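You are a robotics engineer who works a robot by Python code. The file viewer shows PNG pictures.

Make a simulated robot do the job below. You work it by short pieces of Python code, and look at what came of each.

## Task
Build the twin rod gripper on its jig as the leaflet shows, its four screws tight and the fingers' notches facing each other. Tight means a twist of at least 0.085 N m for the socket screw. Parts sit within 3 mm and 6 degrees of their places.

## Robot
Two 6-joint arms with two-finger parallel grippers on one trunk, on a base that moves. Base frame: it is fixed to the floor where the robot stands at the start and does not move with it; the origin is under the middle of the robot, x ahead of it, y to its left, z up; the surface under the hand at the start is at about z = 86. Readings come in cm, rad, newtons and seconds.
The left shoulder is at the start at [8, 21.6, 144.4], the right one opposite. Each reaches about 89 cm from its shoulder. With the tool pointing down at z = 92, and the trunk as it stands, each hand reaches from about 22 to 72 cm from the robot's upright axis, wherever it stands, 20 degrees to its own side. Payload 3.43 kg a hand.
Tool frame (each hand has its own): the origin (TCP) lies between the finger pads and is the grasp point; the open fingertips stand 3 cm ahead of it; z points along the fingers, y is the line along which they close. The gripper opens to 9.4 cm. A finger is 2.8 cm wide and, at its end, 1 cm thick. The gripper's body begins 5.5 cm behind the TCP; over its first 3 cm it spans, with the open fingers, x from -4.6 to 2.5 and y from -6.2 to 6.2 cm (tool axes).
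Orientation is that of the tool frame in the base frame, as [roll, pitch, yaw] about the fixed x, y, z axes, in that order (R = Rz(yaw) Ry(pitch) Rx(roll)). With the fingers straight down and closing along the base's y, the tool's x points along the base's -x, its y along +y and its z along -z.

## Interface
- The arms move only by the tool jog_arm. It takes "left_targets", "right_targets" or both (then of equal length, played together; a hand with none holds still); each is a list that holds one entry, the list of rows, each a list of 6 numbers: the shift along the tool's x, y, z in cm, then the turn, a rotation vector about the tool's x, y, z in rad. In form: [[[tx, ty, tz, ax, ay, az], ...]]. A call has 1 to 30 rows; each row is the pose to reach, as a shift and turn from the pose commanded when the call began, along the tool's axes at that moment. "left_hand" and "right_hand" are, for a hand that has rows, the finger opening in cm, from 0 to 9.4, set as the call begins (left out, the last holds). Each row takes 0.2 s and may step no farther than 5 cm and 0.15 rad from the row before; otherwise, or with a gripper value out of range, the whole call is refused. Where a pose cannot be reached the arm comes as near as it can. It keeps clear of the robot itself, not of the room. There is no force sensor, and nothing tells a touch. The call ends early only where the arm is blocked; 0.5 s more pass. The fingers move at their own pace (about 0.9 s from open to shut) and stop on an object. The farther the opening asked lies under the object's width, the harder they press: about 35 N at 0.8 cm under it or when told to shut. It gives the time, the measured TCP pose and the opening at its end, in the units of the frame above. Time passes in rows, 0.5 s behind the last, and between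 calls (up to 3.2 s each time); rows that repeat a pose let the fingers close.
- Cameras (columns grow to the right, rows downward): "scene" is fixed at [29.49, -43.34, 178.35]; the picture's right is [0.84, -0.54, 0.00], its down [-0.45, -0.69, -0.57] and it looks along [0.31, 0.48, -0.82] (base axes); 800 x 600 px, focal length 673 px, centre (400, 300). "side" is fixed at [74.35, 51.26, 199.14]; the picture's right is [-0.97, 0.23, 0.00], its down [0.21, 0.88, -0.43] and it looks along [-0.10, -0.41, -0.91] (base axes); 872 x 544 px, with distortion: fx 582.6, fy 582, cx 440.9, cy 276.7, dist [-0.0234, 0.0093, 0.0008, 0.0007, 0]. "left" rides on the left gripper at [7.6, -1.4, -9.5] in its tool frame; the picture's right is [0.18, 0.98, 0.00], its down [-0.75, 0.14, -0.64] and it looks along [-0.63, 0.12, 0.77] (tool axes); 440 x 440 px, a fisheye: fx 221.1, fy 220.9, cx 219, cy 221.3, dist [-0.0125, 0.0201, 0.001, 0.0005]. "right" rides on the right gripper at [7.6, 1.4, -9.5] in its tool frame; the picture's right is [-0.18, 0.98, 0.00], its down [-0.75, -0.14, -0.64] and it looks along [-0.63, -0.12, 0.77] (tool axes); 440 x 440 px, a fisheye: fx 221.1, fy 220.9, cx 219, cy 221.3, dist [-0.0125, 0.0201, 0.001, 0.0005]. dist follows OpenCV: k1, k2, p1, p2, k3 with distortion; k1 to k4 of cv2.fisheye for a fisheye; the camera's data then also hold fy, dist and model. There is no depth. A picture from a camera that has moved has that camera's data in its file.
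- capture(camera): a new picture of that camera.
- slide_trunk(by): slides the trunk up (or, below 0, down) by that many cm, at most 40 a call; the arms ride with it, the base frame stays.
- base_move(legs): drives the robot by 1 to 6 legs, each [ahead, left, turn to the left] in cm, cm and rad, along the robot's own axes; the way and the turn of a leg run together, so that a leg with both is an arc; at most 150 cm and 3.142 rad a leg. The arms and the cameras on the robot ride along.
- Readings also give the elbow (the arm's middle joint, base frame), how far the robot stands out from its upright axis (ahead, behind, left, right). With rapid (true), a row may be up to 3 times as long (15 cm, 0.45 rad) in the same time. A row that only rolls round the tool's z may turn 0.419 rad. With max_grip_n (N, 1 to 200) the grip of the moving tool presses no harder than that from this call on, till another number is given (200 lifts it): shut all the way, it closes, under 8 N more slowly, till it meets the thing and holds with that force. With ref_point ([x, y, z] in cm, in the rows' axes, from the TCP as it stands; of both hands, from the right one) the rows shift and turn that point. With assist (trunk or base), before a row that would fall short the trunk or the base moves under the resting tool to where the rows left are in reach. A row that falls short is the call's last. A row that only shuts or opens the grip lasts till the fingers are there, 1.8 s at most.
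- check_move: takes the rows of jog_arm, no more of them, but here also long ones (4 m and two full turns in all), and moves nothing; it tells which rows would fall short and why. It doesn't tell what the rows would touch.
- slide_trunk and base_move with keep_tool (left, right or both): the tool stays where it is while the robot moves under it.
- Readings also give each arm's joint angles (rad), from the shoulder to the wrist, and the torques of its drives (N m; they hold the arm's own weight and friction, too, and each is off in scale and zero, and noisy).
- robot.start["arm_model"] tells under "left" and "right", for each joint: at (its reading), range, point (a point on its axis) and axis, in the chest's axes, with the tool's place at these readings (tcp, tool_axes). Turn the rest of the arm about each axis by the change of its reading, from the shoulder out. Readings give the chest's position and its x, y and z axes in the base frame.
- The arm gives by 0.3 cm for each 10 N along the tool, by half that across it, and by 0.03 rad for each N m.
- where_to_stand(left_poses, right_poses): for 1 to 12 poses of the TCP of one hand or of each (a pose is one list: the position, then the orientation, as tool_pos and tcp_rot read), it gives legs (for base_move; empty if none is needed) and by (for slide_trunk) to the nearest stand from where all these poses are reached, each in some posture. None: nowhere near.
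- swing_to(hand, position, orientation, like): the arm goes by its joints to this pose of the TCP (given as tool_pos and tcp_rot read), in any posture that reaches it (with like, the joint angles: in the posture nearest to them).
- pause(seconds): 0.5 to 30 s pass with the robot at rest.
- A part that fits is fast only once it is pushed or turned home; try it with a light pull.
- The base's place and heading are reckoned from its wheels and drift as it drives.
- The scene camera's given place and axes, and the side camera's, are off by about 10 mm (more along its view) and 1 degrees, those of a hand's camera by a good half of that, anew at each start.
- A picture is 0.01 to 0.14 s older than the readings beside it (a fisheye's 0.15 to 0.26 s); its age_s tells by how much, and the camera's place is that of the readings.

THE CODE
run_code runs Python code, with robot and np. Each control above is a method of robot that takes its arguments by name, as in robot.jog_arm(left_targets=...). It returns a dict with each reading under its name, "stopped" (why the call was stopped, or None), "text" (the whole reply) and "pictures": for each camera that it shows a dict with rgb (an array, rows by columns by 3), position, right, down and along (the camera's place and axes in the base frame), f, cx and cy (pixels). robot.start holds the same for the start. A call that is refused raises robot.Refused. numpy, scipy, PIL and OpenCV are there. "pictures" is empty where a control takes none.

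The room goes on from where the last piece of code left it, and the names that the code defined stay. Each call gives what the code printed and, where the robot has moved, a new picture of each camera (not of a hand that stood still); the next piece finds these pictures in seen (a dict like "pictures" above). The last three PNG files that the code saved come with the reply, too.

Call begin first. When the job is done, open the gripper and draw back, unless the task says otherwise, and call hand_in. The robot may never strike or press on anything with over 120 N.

Request:
begin()

```text
The code runs in /workdir/runs/start0.
time_s: 0.0
left_tool_pos: [51.67, 65.72, 109.98]
left_tcp_rot: [3.141, -0.001, -3.141]
left_grip_width: 9.41
left_joint angles: [0.791, 0.895, 0.0, 0.977, 0.0, -1.873, -0.791]
left_joint torques: [-0.93, 30.38, -3.21, 9.19, 0.03, 0.07, 0.28]
left_elbow: [29.39, 43.03, 124.59]
right_tool_pos: [62.38, -16.76, 99.95]
right_tcp_rot: [3.14, 0.001, -3.141]
right_grip_width: 9.42
right_joint angles: [-0.089, 0.578, 0.0, 1.25, 0.0, -1.827, 0.089]
right_joint torques: [-0.23, 18.57, 0.01, 6.48, 0.15, -0.13, 0.03]
right_elbow: [30.7, -19.29, 116.16]
trunk travel left (down, up): [-77.5, 6.5]
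robot x, y, heading: [-0.34, -0.3, 0.002]
stands out: [67.0, 33.2, 71.9, 30.4]
chest position: [0.15, 0.07, 144.39]
chest axes: [[1.0, 0.0, -0.0003], [0.0, 1.0, -0.0001], [0.0003, 0.0001, 1.0]]
at 0 s; pictures: scene, right, left, side
```

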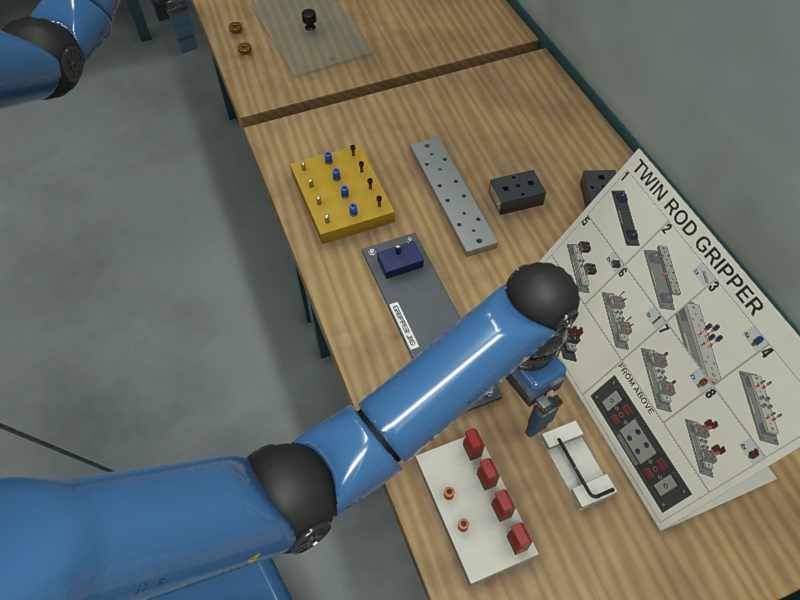

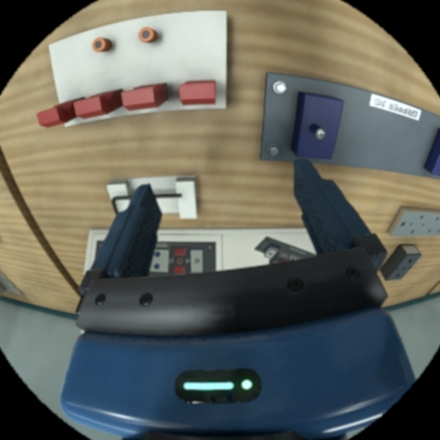

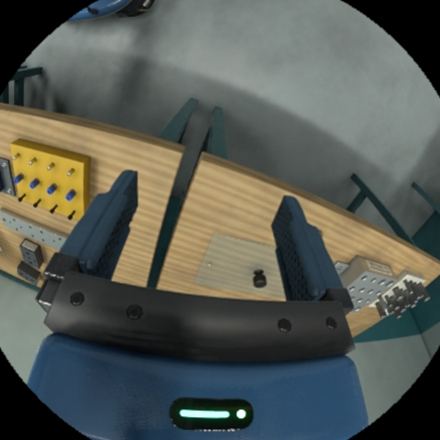

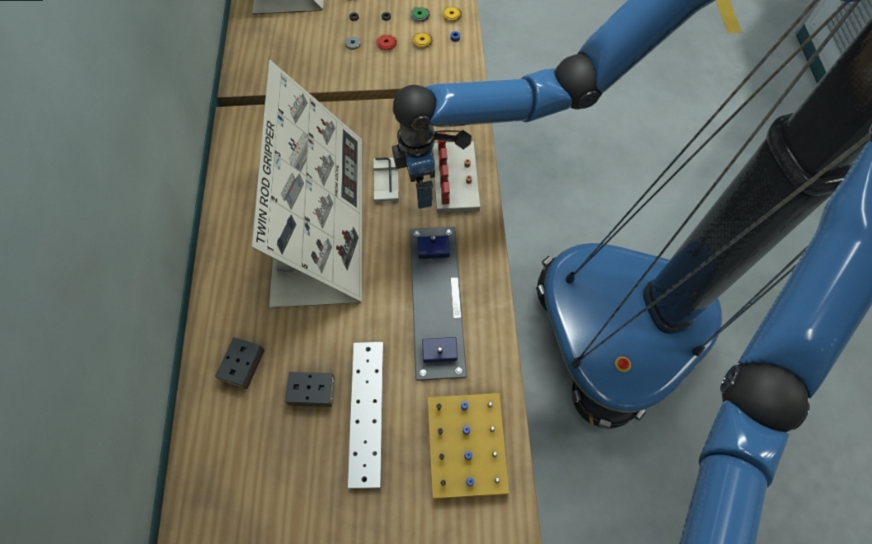

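```python
import numpy as np, cv2, json
from PIL import Image
s=robot.start
print(s.keys())
print(s['arm_model'])
for k,v in s['pictures'].items():
    print(k,{a:b for a,b in v.items() if a!='rgb'})
def crop(p,box,sc,name):
    im=Image.fromarray(p['rgb'] if isinstance(p,dict) else p).crop(box)
    im=im.resize((int(im.width*sc),int(im.height*sc)),Image.LANCZOS); im.save(name)
crop(s['pictures']['scene'],(520,140,800,540),3.5,'a.png')
crop(s['pictures']['side'],(240,50,380,320),5,'b.png')
```

```text
dict_keys(['stopped', 'text', 'time_s', 'left_tool_pos', 'left_tcp_rot', 'left_grip_width', 'left_joint angles', 'left_joint torques', 'left_elbow', 'right_tool_pos', 'right_tcp_rot', 'right_grip_width', 'right_joint angles', 'right_joint torques', 'right_elbow', 'trunk travel left (down, up)', 'robot x, y, heading', 'stands out', 'chest position', 'chest axes', 'pictures', 'arm_model'])
{'left': {'at': [0.79098, 0.89466, 0.0, 0.97773, 0.0, -1.87239, -0.79098], 'range': [[-1.8675, 1.8675], [-1.15192, 2.16421], [0.0, 0.0], [0.03491, 2.56563], [-2.86234, 2.86234], [-2.00713, 2.00713], [-3.00197, 3.00197]], 'point': [[7.96, 21.54, 10.21], [7.96, 21.55, 0.03], [13.92, 27.58, -6.78], [29.47, 43.29, -19.76], [37.07, 50.97, -20.27], [51.57, 65.63, -13.85], [51.57, 65.63, -20.85]], 'axis': [[-0.0003, -0.0001, 1.0], [0.711, -0.7032, 0.0001], [0.0, 0.0, 0.0], [0.711, -0.7032, 0.0001], [-0.6714, -0.6789, -0.2973], [0.711, -0.7032, 0.0001], [-0.0003, -0.0002, 1.0]], 'slides': [False, False, False, False, False, False, False], 'tcp': [51.57, 65.64, -34.35], 'tool_axes': [[-1.0, 0.0, -0.0003], [0.0, 1.0, 0.0002], [0.0003, 0.0002, -1.0]]}, 'right': {'at': [-0.08831, 0.57735, 0.0, 1.25018, -0.00017, -1.82753, 0.08831], 'range': [[-1.8675, 1.8675], [-1.15192, 2.16421], [0.0, 0.0], [0.03491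, 2.56563], [-2.86234, 2.86234], [-2.00713, 2.00713], [-3.00197, 3.00197]], 'point': [[7.96, -21.58, 10.21], [7.96, -21.58, 0.02], [13.87, -21.06, -9.09], [30.76, -19.56, -28.32], [41.49, -18.61, -29.32], [62.29, -16.77, -23.83], [62.29, -16.77, -30.83]], 'axis': [[0.0003, 0.0001, -1.0], [0.0882, -0.9961, -0.0001], [0.0, 0.0, 0.0], [0.0882, -0.9961, -0.0001], [0.9634, 0.0853, 0.2542], [0.0882, -0.9961, 0.0], [0.0002, 0.0, -1.0]], 'slides': [False, False, False, False, False, False, False], 'tcp': [62.3, -16.77, -44.33], 'tool_axes': [[-1.0, 0.0, -0.0002], [0.0, 1.0, 0.0], [0.0002, 0.0, -1.0]]}}
scene {'position': array([ 29.49, -43.34, 178.35]), 'right': array([ 0.8403, -0.5421,  0.    ]), 'down': array([-0.4466, -0.6923, -0.5668]), 'along': array([ 0.3073,  0.4763, -0.8239]), 'f': 673.0, 'cx': 400.0, 'cy': 300.0, 'age_s': 0.097}
right {'position': array([ 54.73, -15.27, 109.48]), 'right': array([ 1.838e-01,  9.830e-01, -3.000e-04]), 'down': array([ 0.7539, -0.1407,  0.6417]), 'along': array([ 0.6307, -0.1182, -0.767 ]), 'f': 221.1, 'cx': 219.0, 'cy': 221.3, 'fy': 220.9, 'dist': array([-0.0125,  0.0201,  0.001 ,  0.0005]), 'model': 'fisheye', 'age_s': 0.167}
left {'position': array([ 43.94,  64.38, 119.38]), 'right': array([-1.831e-01,  9.831e-01, -3.000e-04]), 'down': array([0.7541, 0.1407, 0.6416]), 'along': array([ 0.6308,  0.1172, -0.7671]), 'f': 221.1, 'cx': 219.0, 'cy': 221.3, 'fy': 220.9, 'dist': array([-0.0125,  0.0201,  0.001 ,  0.0005]), 'model': 'fisheye', 'age_s': 0.245}
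side {'position': array([ 74.35,  51.26, 199.14]), 'right': array([-0.9733,  0.2297,  0.    ]), 'down': array([ 0.2079,  0.8809, -0.4251]), 'along': array([-0.0977, -0.4138, -0.9051]), 'f': 582.6, 'cx': 440.9, 'cy': 276.7, 'fy': 582.0, 'dist': array([-0.0234,  0.0093,  0.0008,  0.0007,  0.    ]), 'model': 'radial', 'age_s': 0.064}
at 0 s; pictures: a.png, b.png
```

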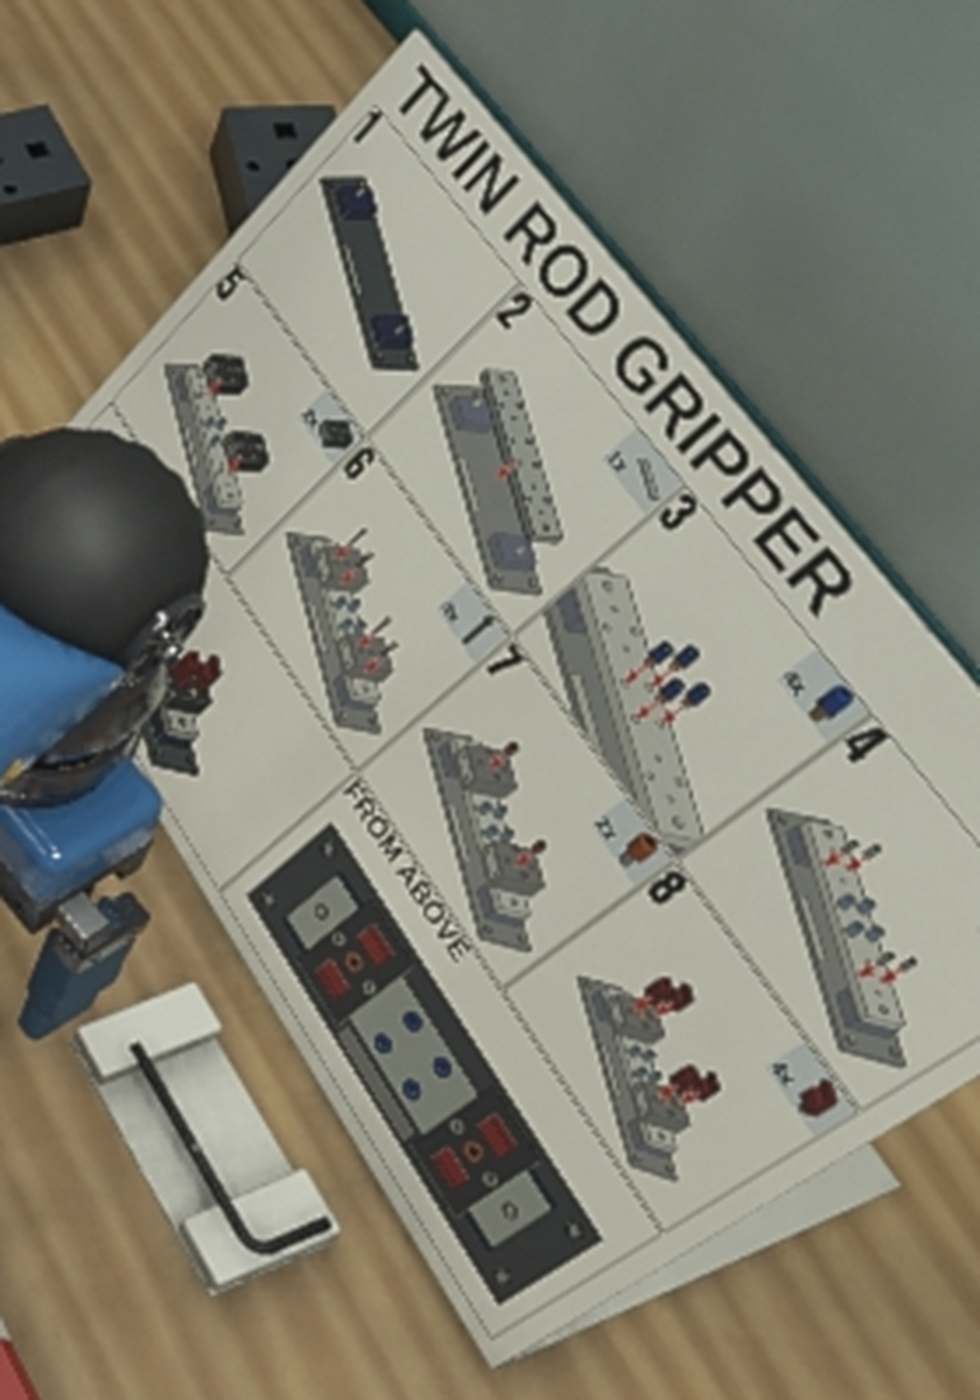

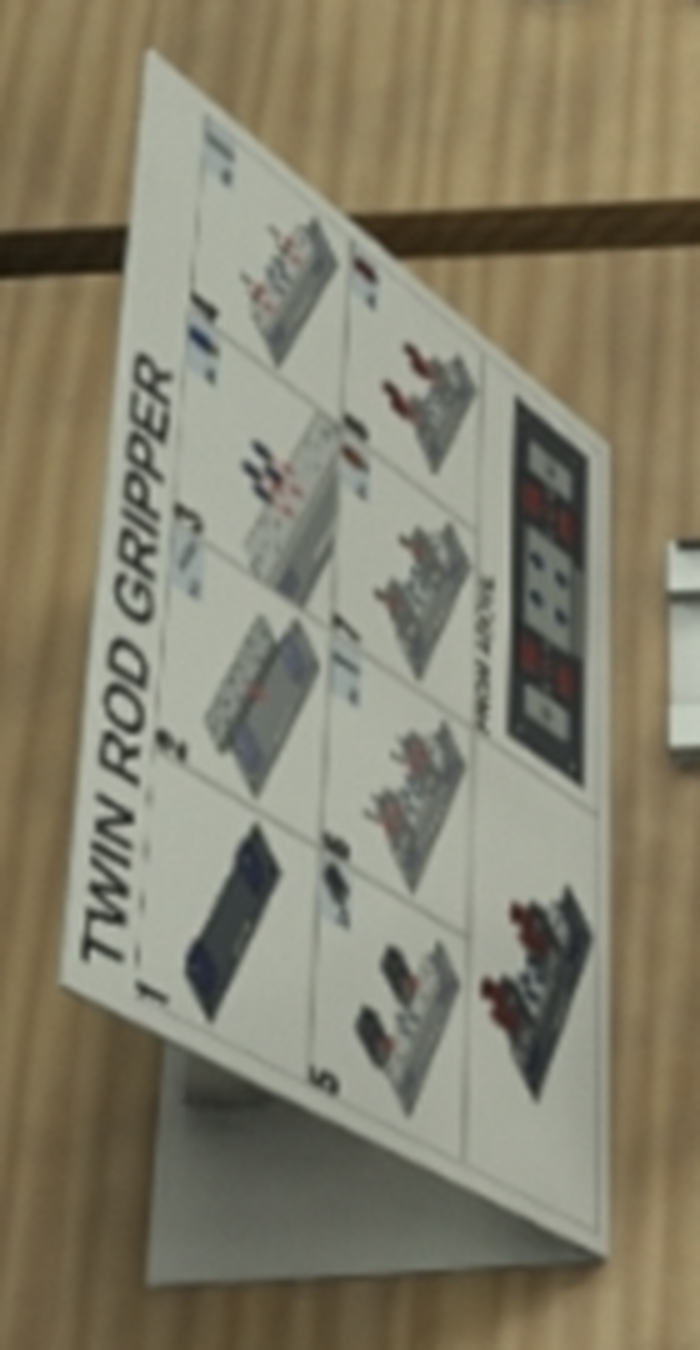

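```python
lib = r'''
import numpy as np, cv2, pickle
from PIL import Image, ImageDraw
from scipy.spatial.transform import Rotation as Rot
from scipy.optimize import least_squares
np.set_printoptions(precision=3,suppress=True,linewidth=150)
def crop(p,box,sc,name=None):
    im=Image.fromarray(p['rgb'] if isinstance(p,dict) else p).crop(box)
    im=im.resize((int(im.width*sc),int(im.height*sc)),Image.BICUBIC)
    if name: im.save(name)
    return im
def camR(p): 
    M=np.stack([p['right'],p['down'],p['along']],1)
    u,_,vt=np.linalg.svd(M); return u@vt
def proj(p,X):
    X=np.atleast_2d(np.array(X,float)); c=(X-p['position'])@camR(p)
    return projc(p,c)
def projc(p,c):
    fx=p['f']; fy=p.get('fy',fx); m=p.get('model')
    if m=='fisheye':
        r=np.hypot(c[:,0],c[:,1]); th=np.arctan2(r,c[:,2]); k=p['dist']
        td=th*(1+k[0]*th**2+k[1]*th**4+k[2]*th**6+k[3]*th**8); s=td/np.maximum(r,1e-9)
        x=c[:,0]*s;y=c[:,1]*s
    else:
        x=c[:,0]/c[:,2];y=c[:,1]/c[:,2]
        if m=='radial':
            k1,k2,p1,p2,k3=p['dist']; r2=x*x+y*y; g=1+k1*r2+k2*r2**2+k3*r2**3
            x,y=x*g+2*p1*x*y+p2*(r2+2*x*x), y*g+p1*(r2+2*y*y)+2*p2*x*y
    return np.stack([fx*x+p['cx'],fy*y+p['cy']],1)
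def rayc(p,uv):
    uv=np.atleast_2d(np.array(uv,float)); fx=p['f']; fy=p.get('fy',fx); m=p.get('model')
    x=(uv[:,0]-p['cx'])/fx; y=(uv[:,1]-p['cy'])/fy
    if m=='fisheye':
        td=np.hypot(x,y); th=td.copy(); k=p['dist']
        for _ in range(12):
            f=th*(1+k[0]*th**2+k[1]*th**4+k[2]*th**6+k[3]*th**8)-td
            th-=f/(1+3*k[0]*th**2+5*k[1]*th**4+7*k[2]*th**6+9*k[3]*th**8)
        s=np.sin(th)/np.maximum(td,1e-9); d=np.stack([x*s,y*s,np.cos(th)],1)
    else:
        if m=='radial':
            k1,k2,p1,p2,k3=p['dist']; x0,y0=x.copy(),y.copy()
            for _ in range(10):
                r2=x*x+y*y; g=1+k1*r2+k2*r2**2+k3*r2**3
                x,y=(x0-2*p1*x*y-p2*(r2+2*x*x))/g,(y0-p1*(r2+2*y*y)-2*p2*x*y)/g
        d=np.stack([x,y,np.ones_like(x)],1); d/=np.linalg.norm(d,axis=1)[:,None]
    return d
def ray(p,uv): return rayc(p,uv)@camR(p).T
def onz(p,uv,z):
    d=ray(p,uv); t=(z-p['position'][2])/d[:,2]; return p['position']+d*t[:,None]
def tri(obs):
    A=np.zeros((3,3));b=np.zeros(3)
    for p,uv in obs:
        d=ray(p,uv)[0]; M=np.eye(3)-np.outer(d,d); A+=M; b+=M@p['position']
    X=np.linalg.solve(A,b)
    return X,[float(np.linalg.norm(proj(p,X)[0]-uv).round(2)) for p,uv in obs]
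def rpy(a): return Rot.from_euler('xyz',a).as_matrix()
def Rz(a): return Rot.from_rotvec([0,0,a]).as_matrix()
def Ry(a): return Rot.from_rotvec([0,a,0]).as_matrix()
def Rx(a): return Rot.from_rotvec([a,0,0]).as_matrix()
RD=np.diag([-1.,1,-1])
def planeview(p,o,ex,ey,w,h,res):
    # o = top-left corner, ex to the right, ey downward, res px per cm
    U,V=np.meshgrid((np.arange(int(w*res))+.0)/res,(np.arange(int(h*res))+.0)/res)
    X=np.array(o,float)+U.reshape(-1,1)*np.array(ex,float)+V.reshape(-1,1)*np.array(ey,float)
    uv=proj(p,X).astype(np.float32)
    return cv2.remap(p['rgb'],uv[:,0].reshape(U.shape),uv[:,1].reshape(U.shape),cv2.INTER_CUBIC)
'''
open('lib.py','w').write(lib); exec(lib)
P=s['pictures']; sc=P['scene']; sd=P['side']
for n,a,b in [('leaf TL',(638.7,148.5),(252.5,247)),('leaf BR',(660.5,530),(362,139)),('jig pin L',(398,247),(440,349.5)),('plate hole L',(427,146),(364.5,479.5)),('plate hole R',(478.5,241),(368,349.5)),('blue1',(329,154),(470,482)),('orange',(449,490),(467.5,178))]:
    print(n,tri([(sc,a),(sd,b)]))
print(onz(sd,[(362,302),(362,139),(270,305),(415,379),(466,378),(411,229),(455,228),(540,540),(487,100)],86))
```

```text
leaf TL (array([ 95.328,  -1.614, 112.514]), [5.72, 4.58])
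leaf BR (array([ 72.506, -40.513,  86.538]), [2.28, 1.23])
jig pin L (array([67.011, 16.635, 90.957]), [3.95, 3.39])
plate hole L (array([86.032, 36.462, 88.341]), [4.99, 5.28])
plate hole R (array([80.785, 12.29 , 87.826]), [4.01, 3.46])
blue1 (array([67.726, 41.613, 91.673]), [4.81, 5.06])
orange (array([ 51.18 , -21.505,  89.647]), [1.32, 0.78])
[[ 79.65    1.452  86.   ]
 [ 72.264 -40.728  86.   ]
 [ 98.629  -2.322  86.   ]
 [ 72.294  20.189  86.   ]
 [ 62.402  22.313  86.   ]
 [ 65.933 -13.459  86.   ]
 [ 56.312 -11.45   86.   ]
 [ 56.904  53.876  86.   ]
 [ 39.618 -45.561  86.   ]]
at 0 s; pictures: none, as the robot has not moved
```

```python
lib2 = r'''
ST={}
def upd(r):
    ST['r']=r
    return r
def meas(h):
    r=ST['r']; return np.array(r[h+'_tool_pos'],float), rpy(r[h+'_tcp_rot'])
CMD={}
def sync(h): CMD[h]=meas(h)
def rows_for(h,wps,step=3.0,astep=0.12):
    p0,R0=CMD[h]; rows=[]; pa,Ra=p0,R0
    for (pb,Rb) in wps:
        pb=np.array(pb,float)
        rv=Rot.from_matrix(Ra.T@Rb).as_rotvec()
        n=max(1,int(np.ceil(max(np.linalg.norm(pb-pa)/step,np.linalg.norm(rv)/astep)-1e-9)))
        for i in range(1,n+1):
            t=i/n; rows.append((pa+(pb-pa)*t, Ra@Rot.from_rotvec(rv*t).as_matrix()))
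        pa,Ra=pb,Rb
    return rows
def rel(h,poses):
    p0,R0=CMD[h]
    return [[float(v) for v in np.r_[R0.T@(p-p0),Rot.from_matrix(R0.T@R).as_rotvec()]] for p,R in poses]
def play(h,poses,grip=None,verbose=True,**kw):
    r=None
    while poses:
        n=0; R0=CMD[h][1]
        while n<min(30,len(poses)) and np.linalg.norm(Rot.from_matrix(R0.T@poses[n][1]).as_rotvec())<2.8: n+=1
        ch,poses=poses[:n],poses[n:]
        a={h+'_targets':[rel(h,ch)]}
        if grip is not None: a[h+'_hand']=float(grip); grip=None
        r=upd(robot.jog_arm(**a,**kw))
        CMD[h]=(ch[-1][0].copy(),ch[-1][1].copy())
        if r['stopped']:
            print('STOPPED',r['stopped']); print(r['text']); sync(h); ST['stop']=True; return r
    ST['stop']=False
    if verbose: show(h)
    return r
def show(h):
    p,R=meas(h); pc,Rc=CMD[h]; r=ST['r']
    print(h,'t=%.0f'%r['time_s'],'pos',p,'err',p-pc,'rerr',Rot.from_matrix(R@Rc.T).as_rotvec(),'w',r[h+'_grip_width'])
def go(h,p=None,R=None,grip=None,step=3.0,astep=0.12,**kw):
    if p is None: p=CMD[h][0]
    if R is None: R=CMD[h][1]
    r=play(h,rows_for(h,[(p,R)],step,astep),grip,**kw)
    if ST['stop']: raise RuntimeError('stopped')
    return r
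def path(h,wps,grip=None,step=3.0,astep=0.12,**kw):
    r=play(h,rows_for(h,wps,step,astep),grip,**kw)
    if ST['stop']: raise RuntimeError('stopped')
    return r
def chk(h,wps):
    rows=rel(h,[(np.array(p,float),R) for p,R in wps])
    r=robot.check_move(**{h+'_targets':[rows]}); print(r['text']); return r
SHOTS=[]
def snap(c,tag=''):
    r=robot.capture(camera=c); p=dict(r['pictures'][c]); p['cam']=c; p['tag']=tag
    if 'left_tool_pos' in r: upd(r)
    if c in('left','right'):
        p['tp'],p['tR']=meas(c); p['q']=np.array(ST['r'][c+'_joint angles']); p['cp'],p['cR']=CMD[c]; p['w']=ST['r'][c+'_grip_width']
    p['id']=len(SHOTS); SHOTS.append(p); return p
'''
open('lib2.py','w').write(lib2); exec(lib2)
upd(s); sync('left'); sync('right')
CMD['left']=(CMD['left'][0],RD.copy()); CMD['right']=(CMD['right'][0],RD.copy())
ya=np.radians(-9.9)
Rl=Rz(ya)@Ry(np.radians(-50))@RD
print(Rl)
chk('right',[((62,-17,108),RD),((70,-19,112),Rl)])
r=robot.capture(camera='right'); print(r.keys()); print(r['text'])
```

```text
[[-0.633  0.172  0.755]
 [ 0.111  0.985 -0.132]
 [-0.766  0.    -0.643]]
right hand would fall short: row 1 (row 1: joint 5 at its end (1 is at the shoulder); short by 1.5 cm and 0.0 rad; another posture of the arm reaches the last pose; with assist the robot looks for a place from which the rows are in reach)
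dict_keys(['stopped', 'text', 'taken', 'pictures'])
taken
at 0 s; pictures: scene, side
```

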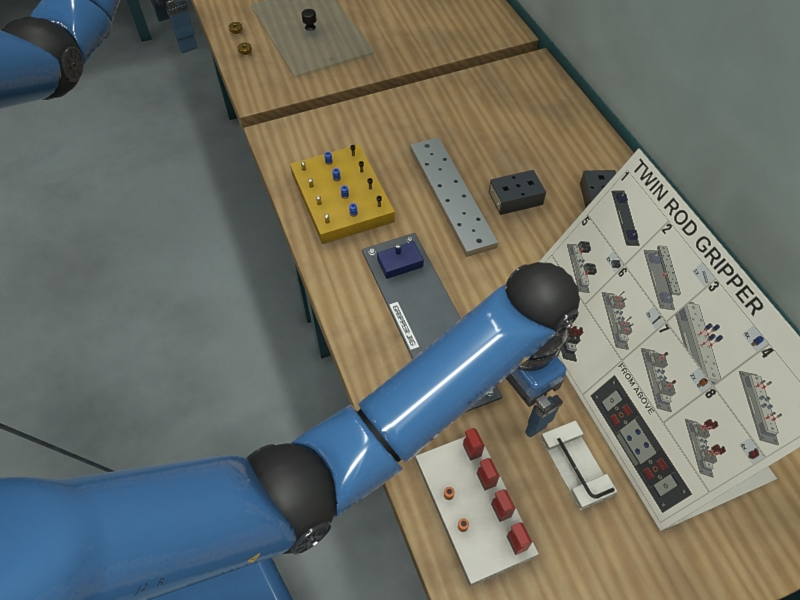

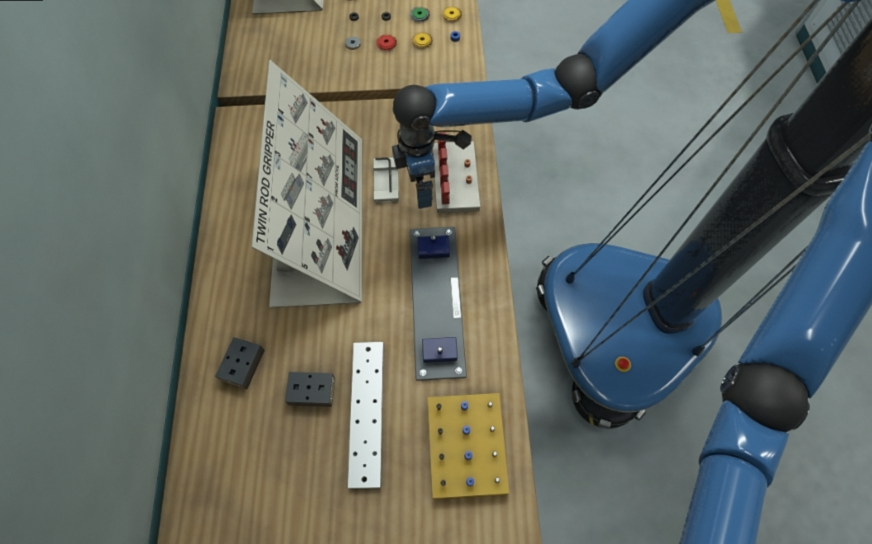

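```python
lib3 = r'''
AM=robot.start['arm_model']
def fkc(h,q,pts=False):
    m=AM[h]; R=np.eye(3); t=np.zeros(3); P=[]
    for i in range(7):
        ax=np.array(m['axis'][i]); pt=np.array(m['point'][i]); P.append(R@pt+t)
        if np.linalg.norm(ax)<.5: continue
        Ri=Rot.from_rotvec(ax/np.linalg.norm(ax)*(q[i]-m['at'][i])).as_matrix()
        t=R@(pt-Ri@pt)+t; R=R@Ri
    out=(R@np.array(m['tcp'])+t, R@np.array(m['tool_axes']).T)
    return out+(np.array(P),) if pts else out
def chest():
    r=ST['r']; return np.array(r['chest position']), np.array(r['chest axes']).T
def fk(h,q,ch=None):
    c,C=ch or chest(); p,R=fkc(h,q); return c+C@p, C@R
IDX=[0,1,3,4,5,6]
def ik(h,p,R,q0=None,ch=None):
    q0=np.array(ST['r'][h+'_joint angles'] if q0 is None else q0,float)
    rg=np.array(AM[h]['range'])[IDX]
    def f(x):
        q=np.zeros(7); q[IDX]=x; pp,RR=fk(h,q,ch)
        return np.r_[pp-p,20*Rot.from_matrix(RR@R.T).as_rotvec()]
    s=least_squares(f,np.clip(q0[IDX],rg[:,0]+1e-4,rg[:,1]-1e-4),bounds=(rg[:,0],rg[:,1]))
    q=np.zeros(7); q[IDX]=s.x; return q,float(np.linalg.norm(s.fun))
'''
open('lib3.py','w').write(lib3); exec(lib3)
print(fk('right',s['right_joint angles']))
R1=Rz(ya/2)@Ry(np.radians(-25))@RD
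for p,R in [((65,-17,106),R1),((72,-19,112),Rl)]: print(ik('right',np.array(p),R))
r=path('right',[((65,-17,106),R1),((72,-19,112),Rl)])
print(r['text']); print(r['pictures'].keys())
```

```text
(array([ 62.47 , -16.66 , 100.073]), array([[-1.   , -0.   ,  0.001],
       [-0.   ,  1.   ,  0.   ],
       [-0.001,  0.   , -1.   ]]))
(array([-0.109,  0.437,  0.   ,  1.616, -0.082, -1.624,  0.173]), 2.3171144020198345e-13)
(array([-0.107,  0.447,  0.   ,  1.619, -0.227, -1.222,  0.262]), 3.4229054541237034e-14)
right t=2 pos [ 72.09 -18.84 111.9 ] err [ 0.09  0.16 -0.1 ] rerr [ 0.002  0.    -0.004] w 9.42
time_s: 2.1
left_tool_pos: [51.7, 65.73, 109.93]
left_tcp_rot: [3.141, -0.001, -3.141]
left_grip_width: 9.41
left_joint angles: [0.791, 0.895, 0.0, 0.974, 0.0, -1.869, -0.791]
left_joint torques: [-1.48, 30.65, -2.85, 9.23, -0.06, 0.12, 0.2]
left_elbow: [29.39, 43.03, 124.59]
right_tool_pos: [72.09, -18.84, 111.9]
right_tcp_rot: [3.139, 0.872, 2.963]
right_grip_width: 9.42
right_joint angles: [-0.112, 0.452, 0.0, 1.616, -0.232, -1.225, 0.269]
right_joint torques: [-0.08, 16.26, 0.01, 7.08, -0.07, 0.8, 0.05]
right_elbow: [27.0, -19.5, 113.73]
right joints allow a turn about the tool's z of: [2.618, -3.142]
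trunk travel left (down, up): [-77.5, 6.5]
robot x, y, heading: [-0.34, -0.3, 0.002]
stands out: [76.1, 33.2, 71.9, 30.4]
chest position: [0.16, 0.06, 144.39]
chest axes: [[1.0, 0.0, -0.0003], [0.0, 1.0, -0.0001], [0.0003, 0.0001, 1.0]]
dict_keys([])
at 2 s; pictures: scene, right, side
```

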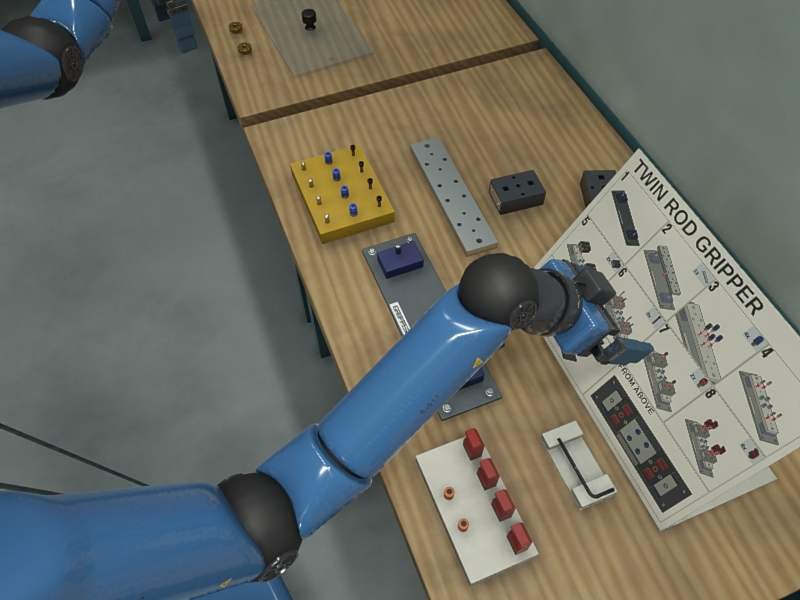

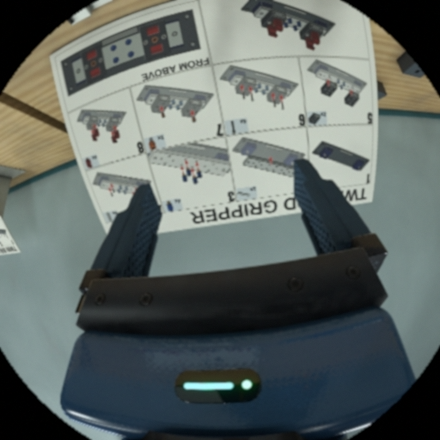

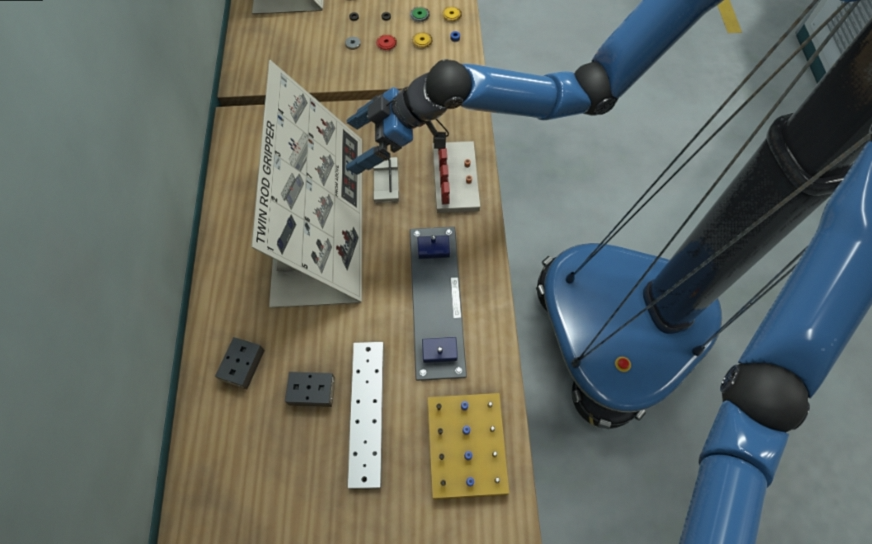

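```python
p=snap('right','leaf0')
crop(p,(0,0,440,260),3,'a.png')
print(p['position'],p['tp'])
print(tri([(p,(50,45)),(sc,(660.5,530)),(sd,(362,139))]))
print(tri([(p,(378,200)),(sc,(638.7,148.5)),(sd,(252.5,247))]))
print(tri([(p,(108,236)),(sd,(270,60))]))
```

```text
[ 60.39 -15.12 112.36] [ 72.09 -18.84 111.9 ]
(array([ 72.421, -40.49 ,  84.875]), [9.98, 7.8, 3.83])
(array([ 95.001,  -0.802, 112.556]), [8.9, 11.15, 2.36])
(array([ 87.541, -43.464, 111.862]), [1.26, 1.11])
at 2 s; pictures: a.png
```

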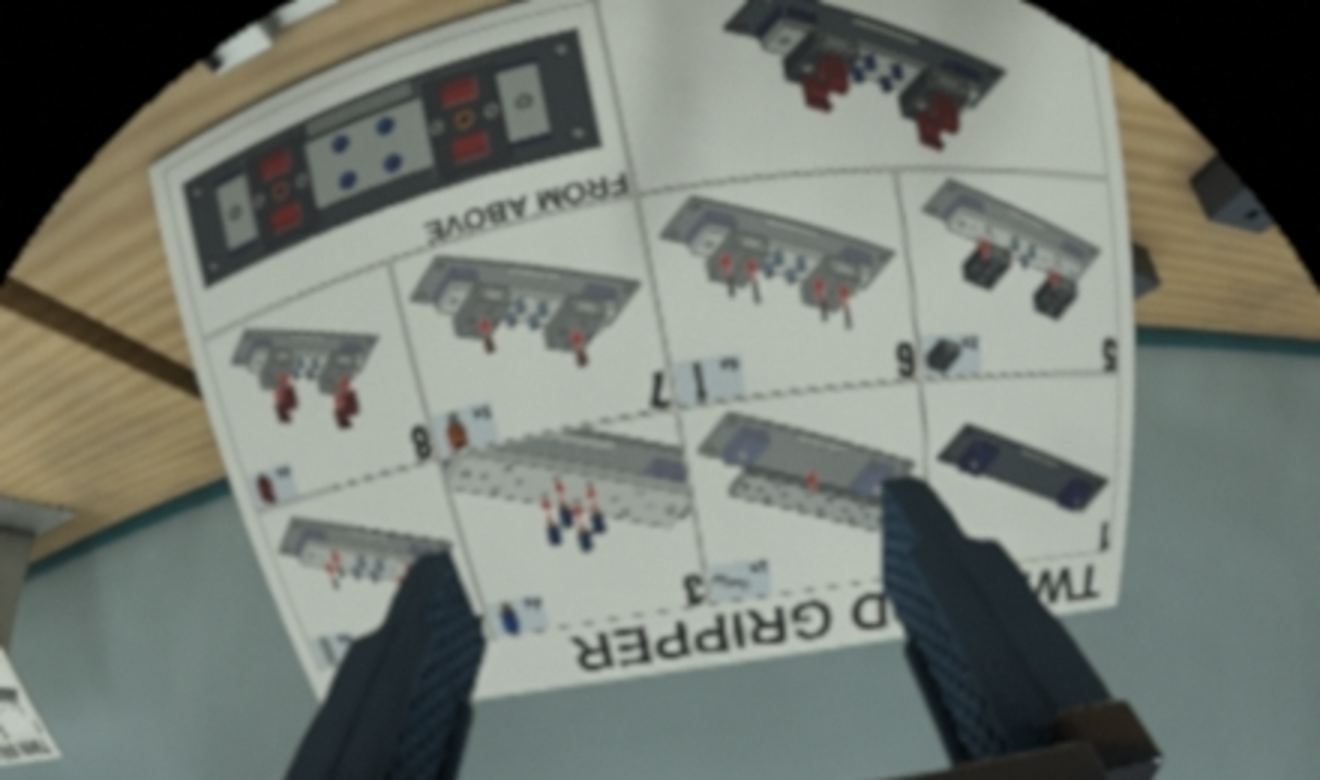

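```python
LTL=np.array([95,-1.1,112.3]); LBL=np.array([79.7,1.5,86.]); LTR=np.array([87.6,-43.3,112.3])
lex=(LTR-LTL); lex/=np.linalg.norm(lex); ley=LBL-LTL; ley-=lex*(ley@lex); ley/=np.linalg.norm(ley); ln=np.cross(ley,lex); print(lex,ley,ln)
CAMO={'right':np.array([7.6,1.4,-9.5]),'left':np.array([7.6,-1.4,-9.5])}
L=[]
for (u,v) in [(32,22),(22,22),(11,22),(7,15),(17,15),(27,15),(36,15),(36,8),(27,8),(17,8),(7,8)]:
    c=LTL+lex*u+ley*v+ln*17.5
    t=c-Rl@CAMO['right']
    q,e=ik('right',t,Rl)
    print(u,v,t,e)
    if e>0.01: continue
    go('right',t,Rl,verbose=False)
    pp=snap('right','leaf'); pp['uv']=(u,v); L.append(pp)
def lv(p,u,v,w,h,res=50): return planeview(p,LTL+lex*(u-w/2)+ley*(v-h/2),lex,ley,w,h,res)
Image.fromarray(np.vstack([lv(L[0],32,24,22,11,60),lv(L[2],11,24,22,11,60)])).save('a.png')
Image.fromarray(np.vstack([np.hstack([lv(L[i],*L[i]['uv'],13,10,60) for i in r]) for r in [(3,4),(5,6)]])).save('b.png')
Image.fromarray(np.vstack([np.hstack([lv(L[i],*L[i]['uv'],13,10,60) for i in r]) for r in [(10,9),(8,7)]])).save('c.png')
```

```text
[-0.173 -0.985  0.   ] [-0.501  0.088 -0.861] [-0.848  0.149  0.508]
32 22 [ 75.356 -31.555 101.962] 2.1103481113216444e-14
22 22 [ 77.083 -21.705 101.962] 1.13613277991492e-12
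11 22 [ 78.983 -10.871 101.962] 2.978600922072937e-14
7 15 [ 83.178  -7.545 107.99 ] 2.876861856529751e-14
17 15 [ 81.451 -17.395 107.99 ] 2.311217394486208e-14
27 15 [ 79.724 -27.245 107.99 ] 3.3690270646472334e-14
36 15 [ 78.169 -36.109 107.99 ] 2.9720016091392296e-14
36 8 [ 81.673 -36.724 114.019] 7.749292547468351e-14
27 8 [ 83.228 -27.859 114.019] 8.849277936012444e-14
17 8 [ 84.955 -18.009 114.019] 4.5116042680994545e-12
7 8 [ 86.682  -8.16  114.019] 4.74302972667092e-12
at 17 s; pictures: scene, right, side, a.png, b.png, c.png
```

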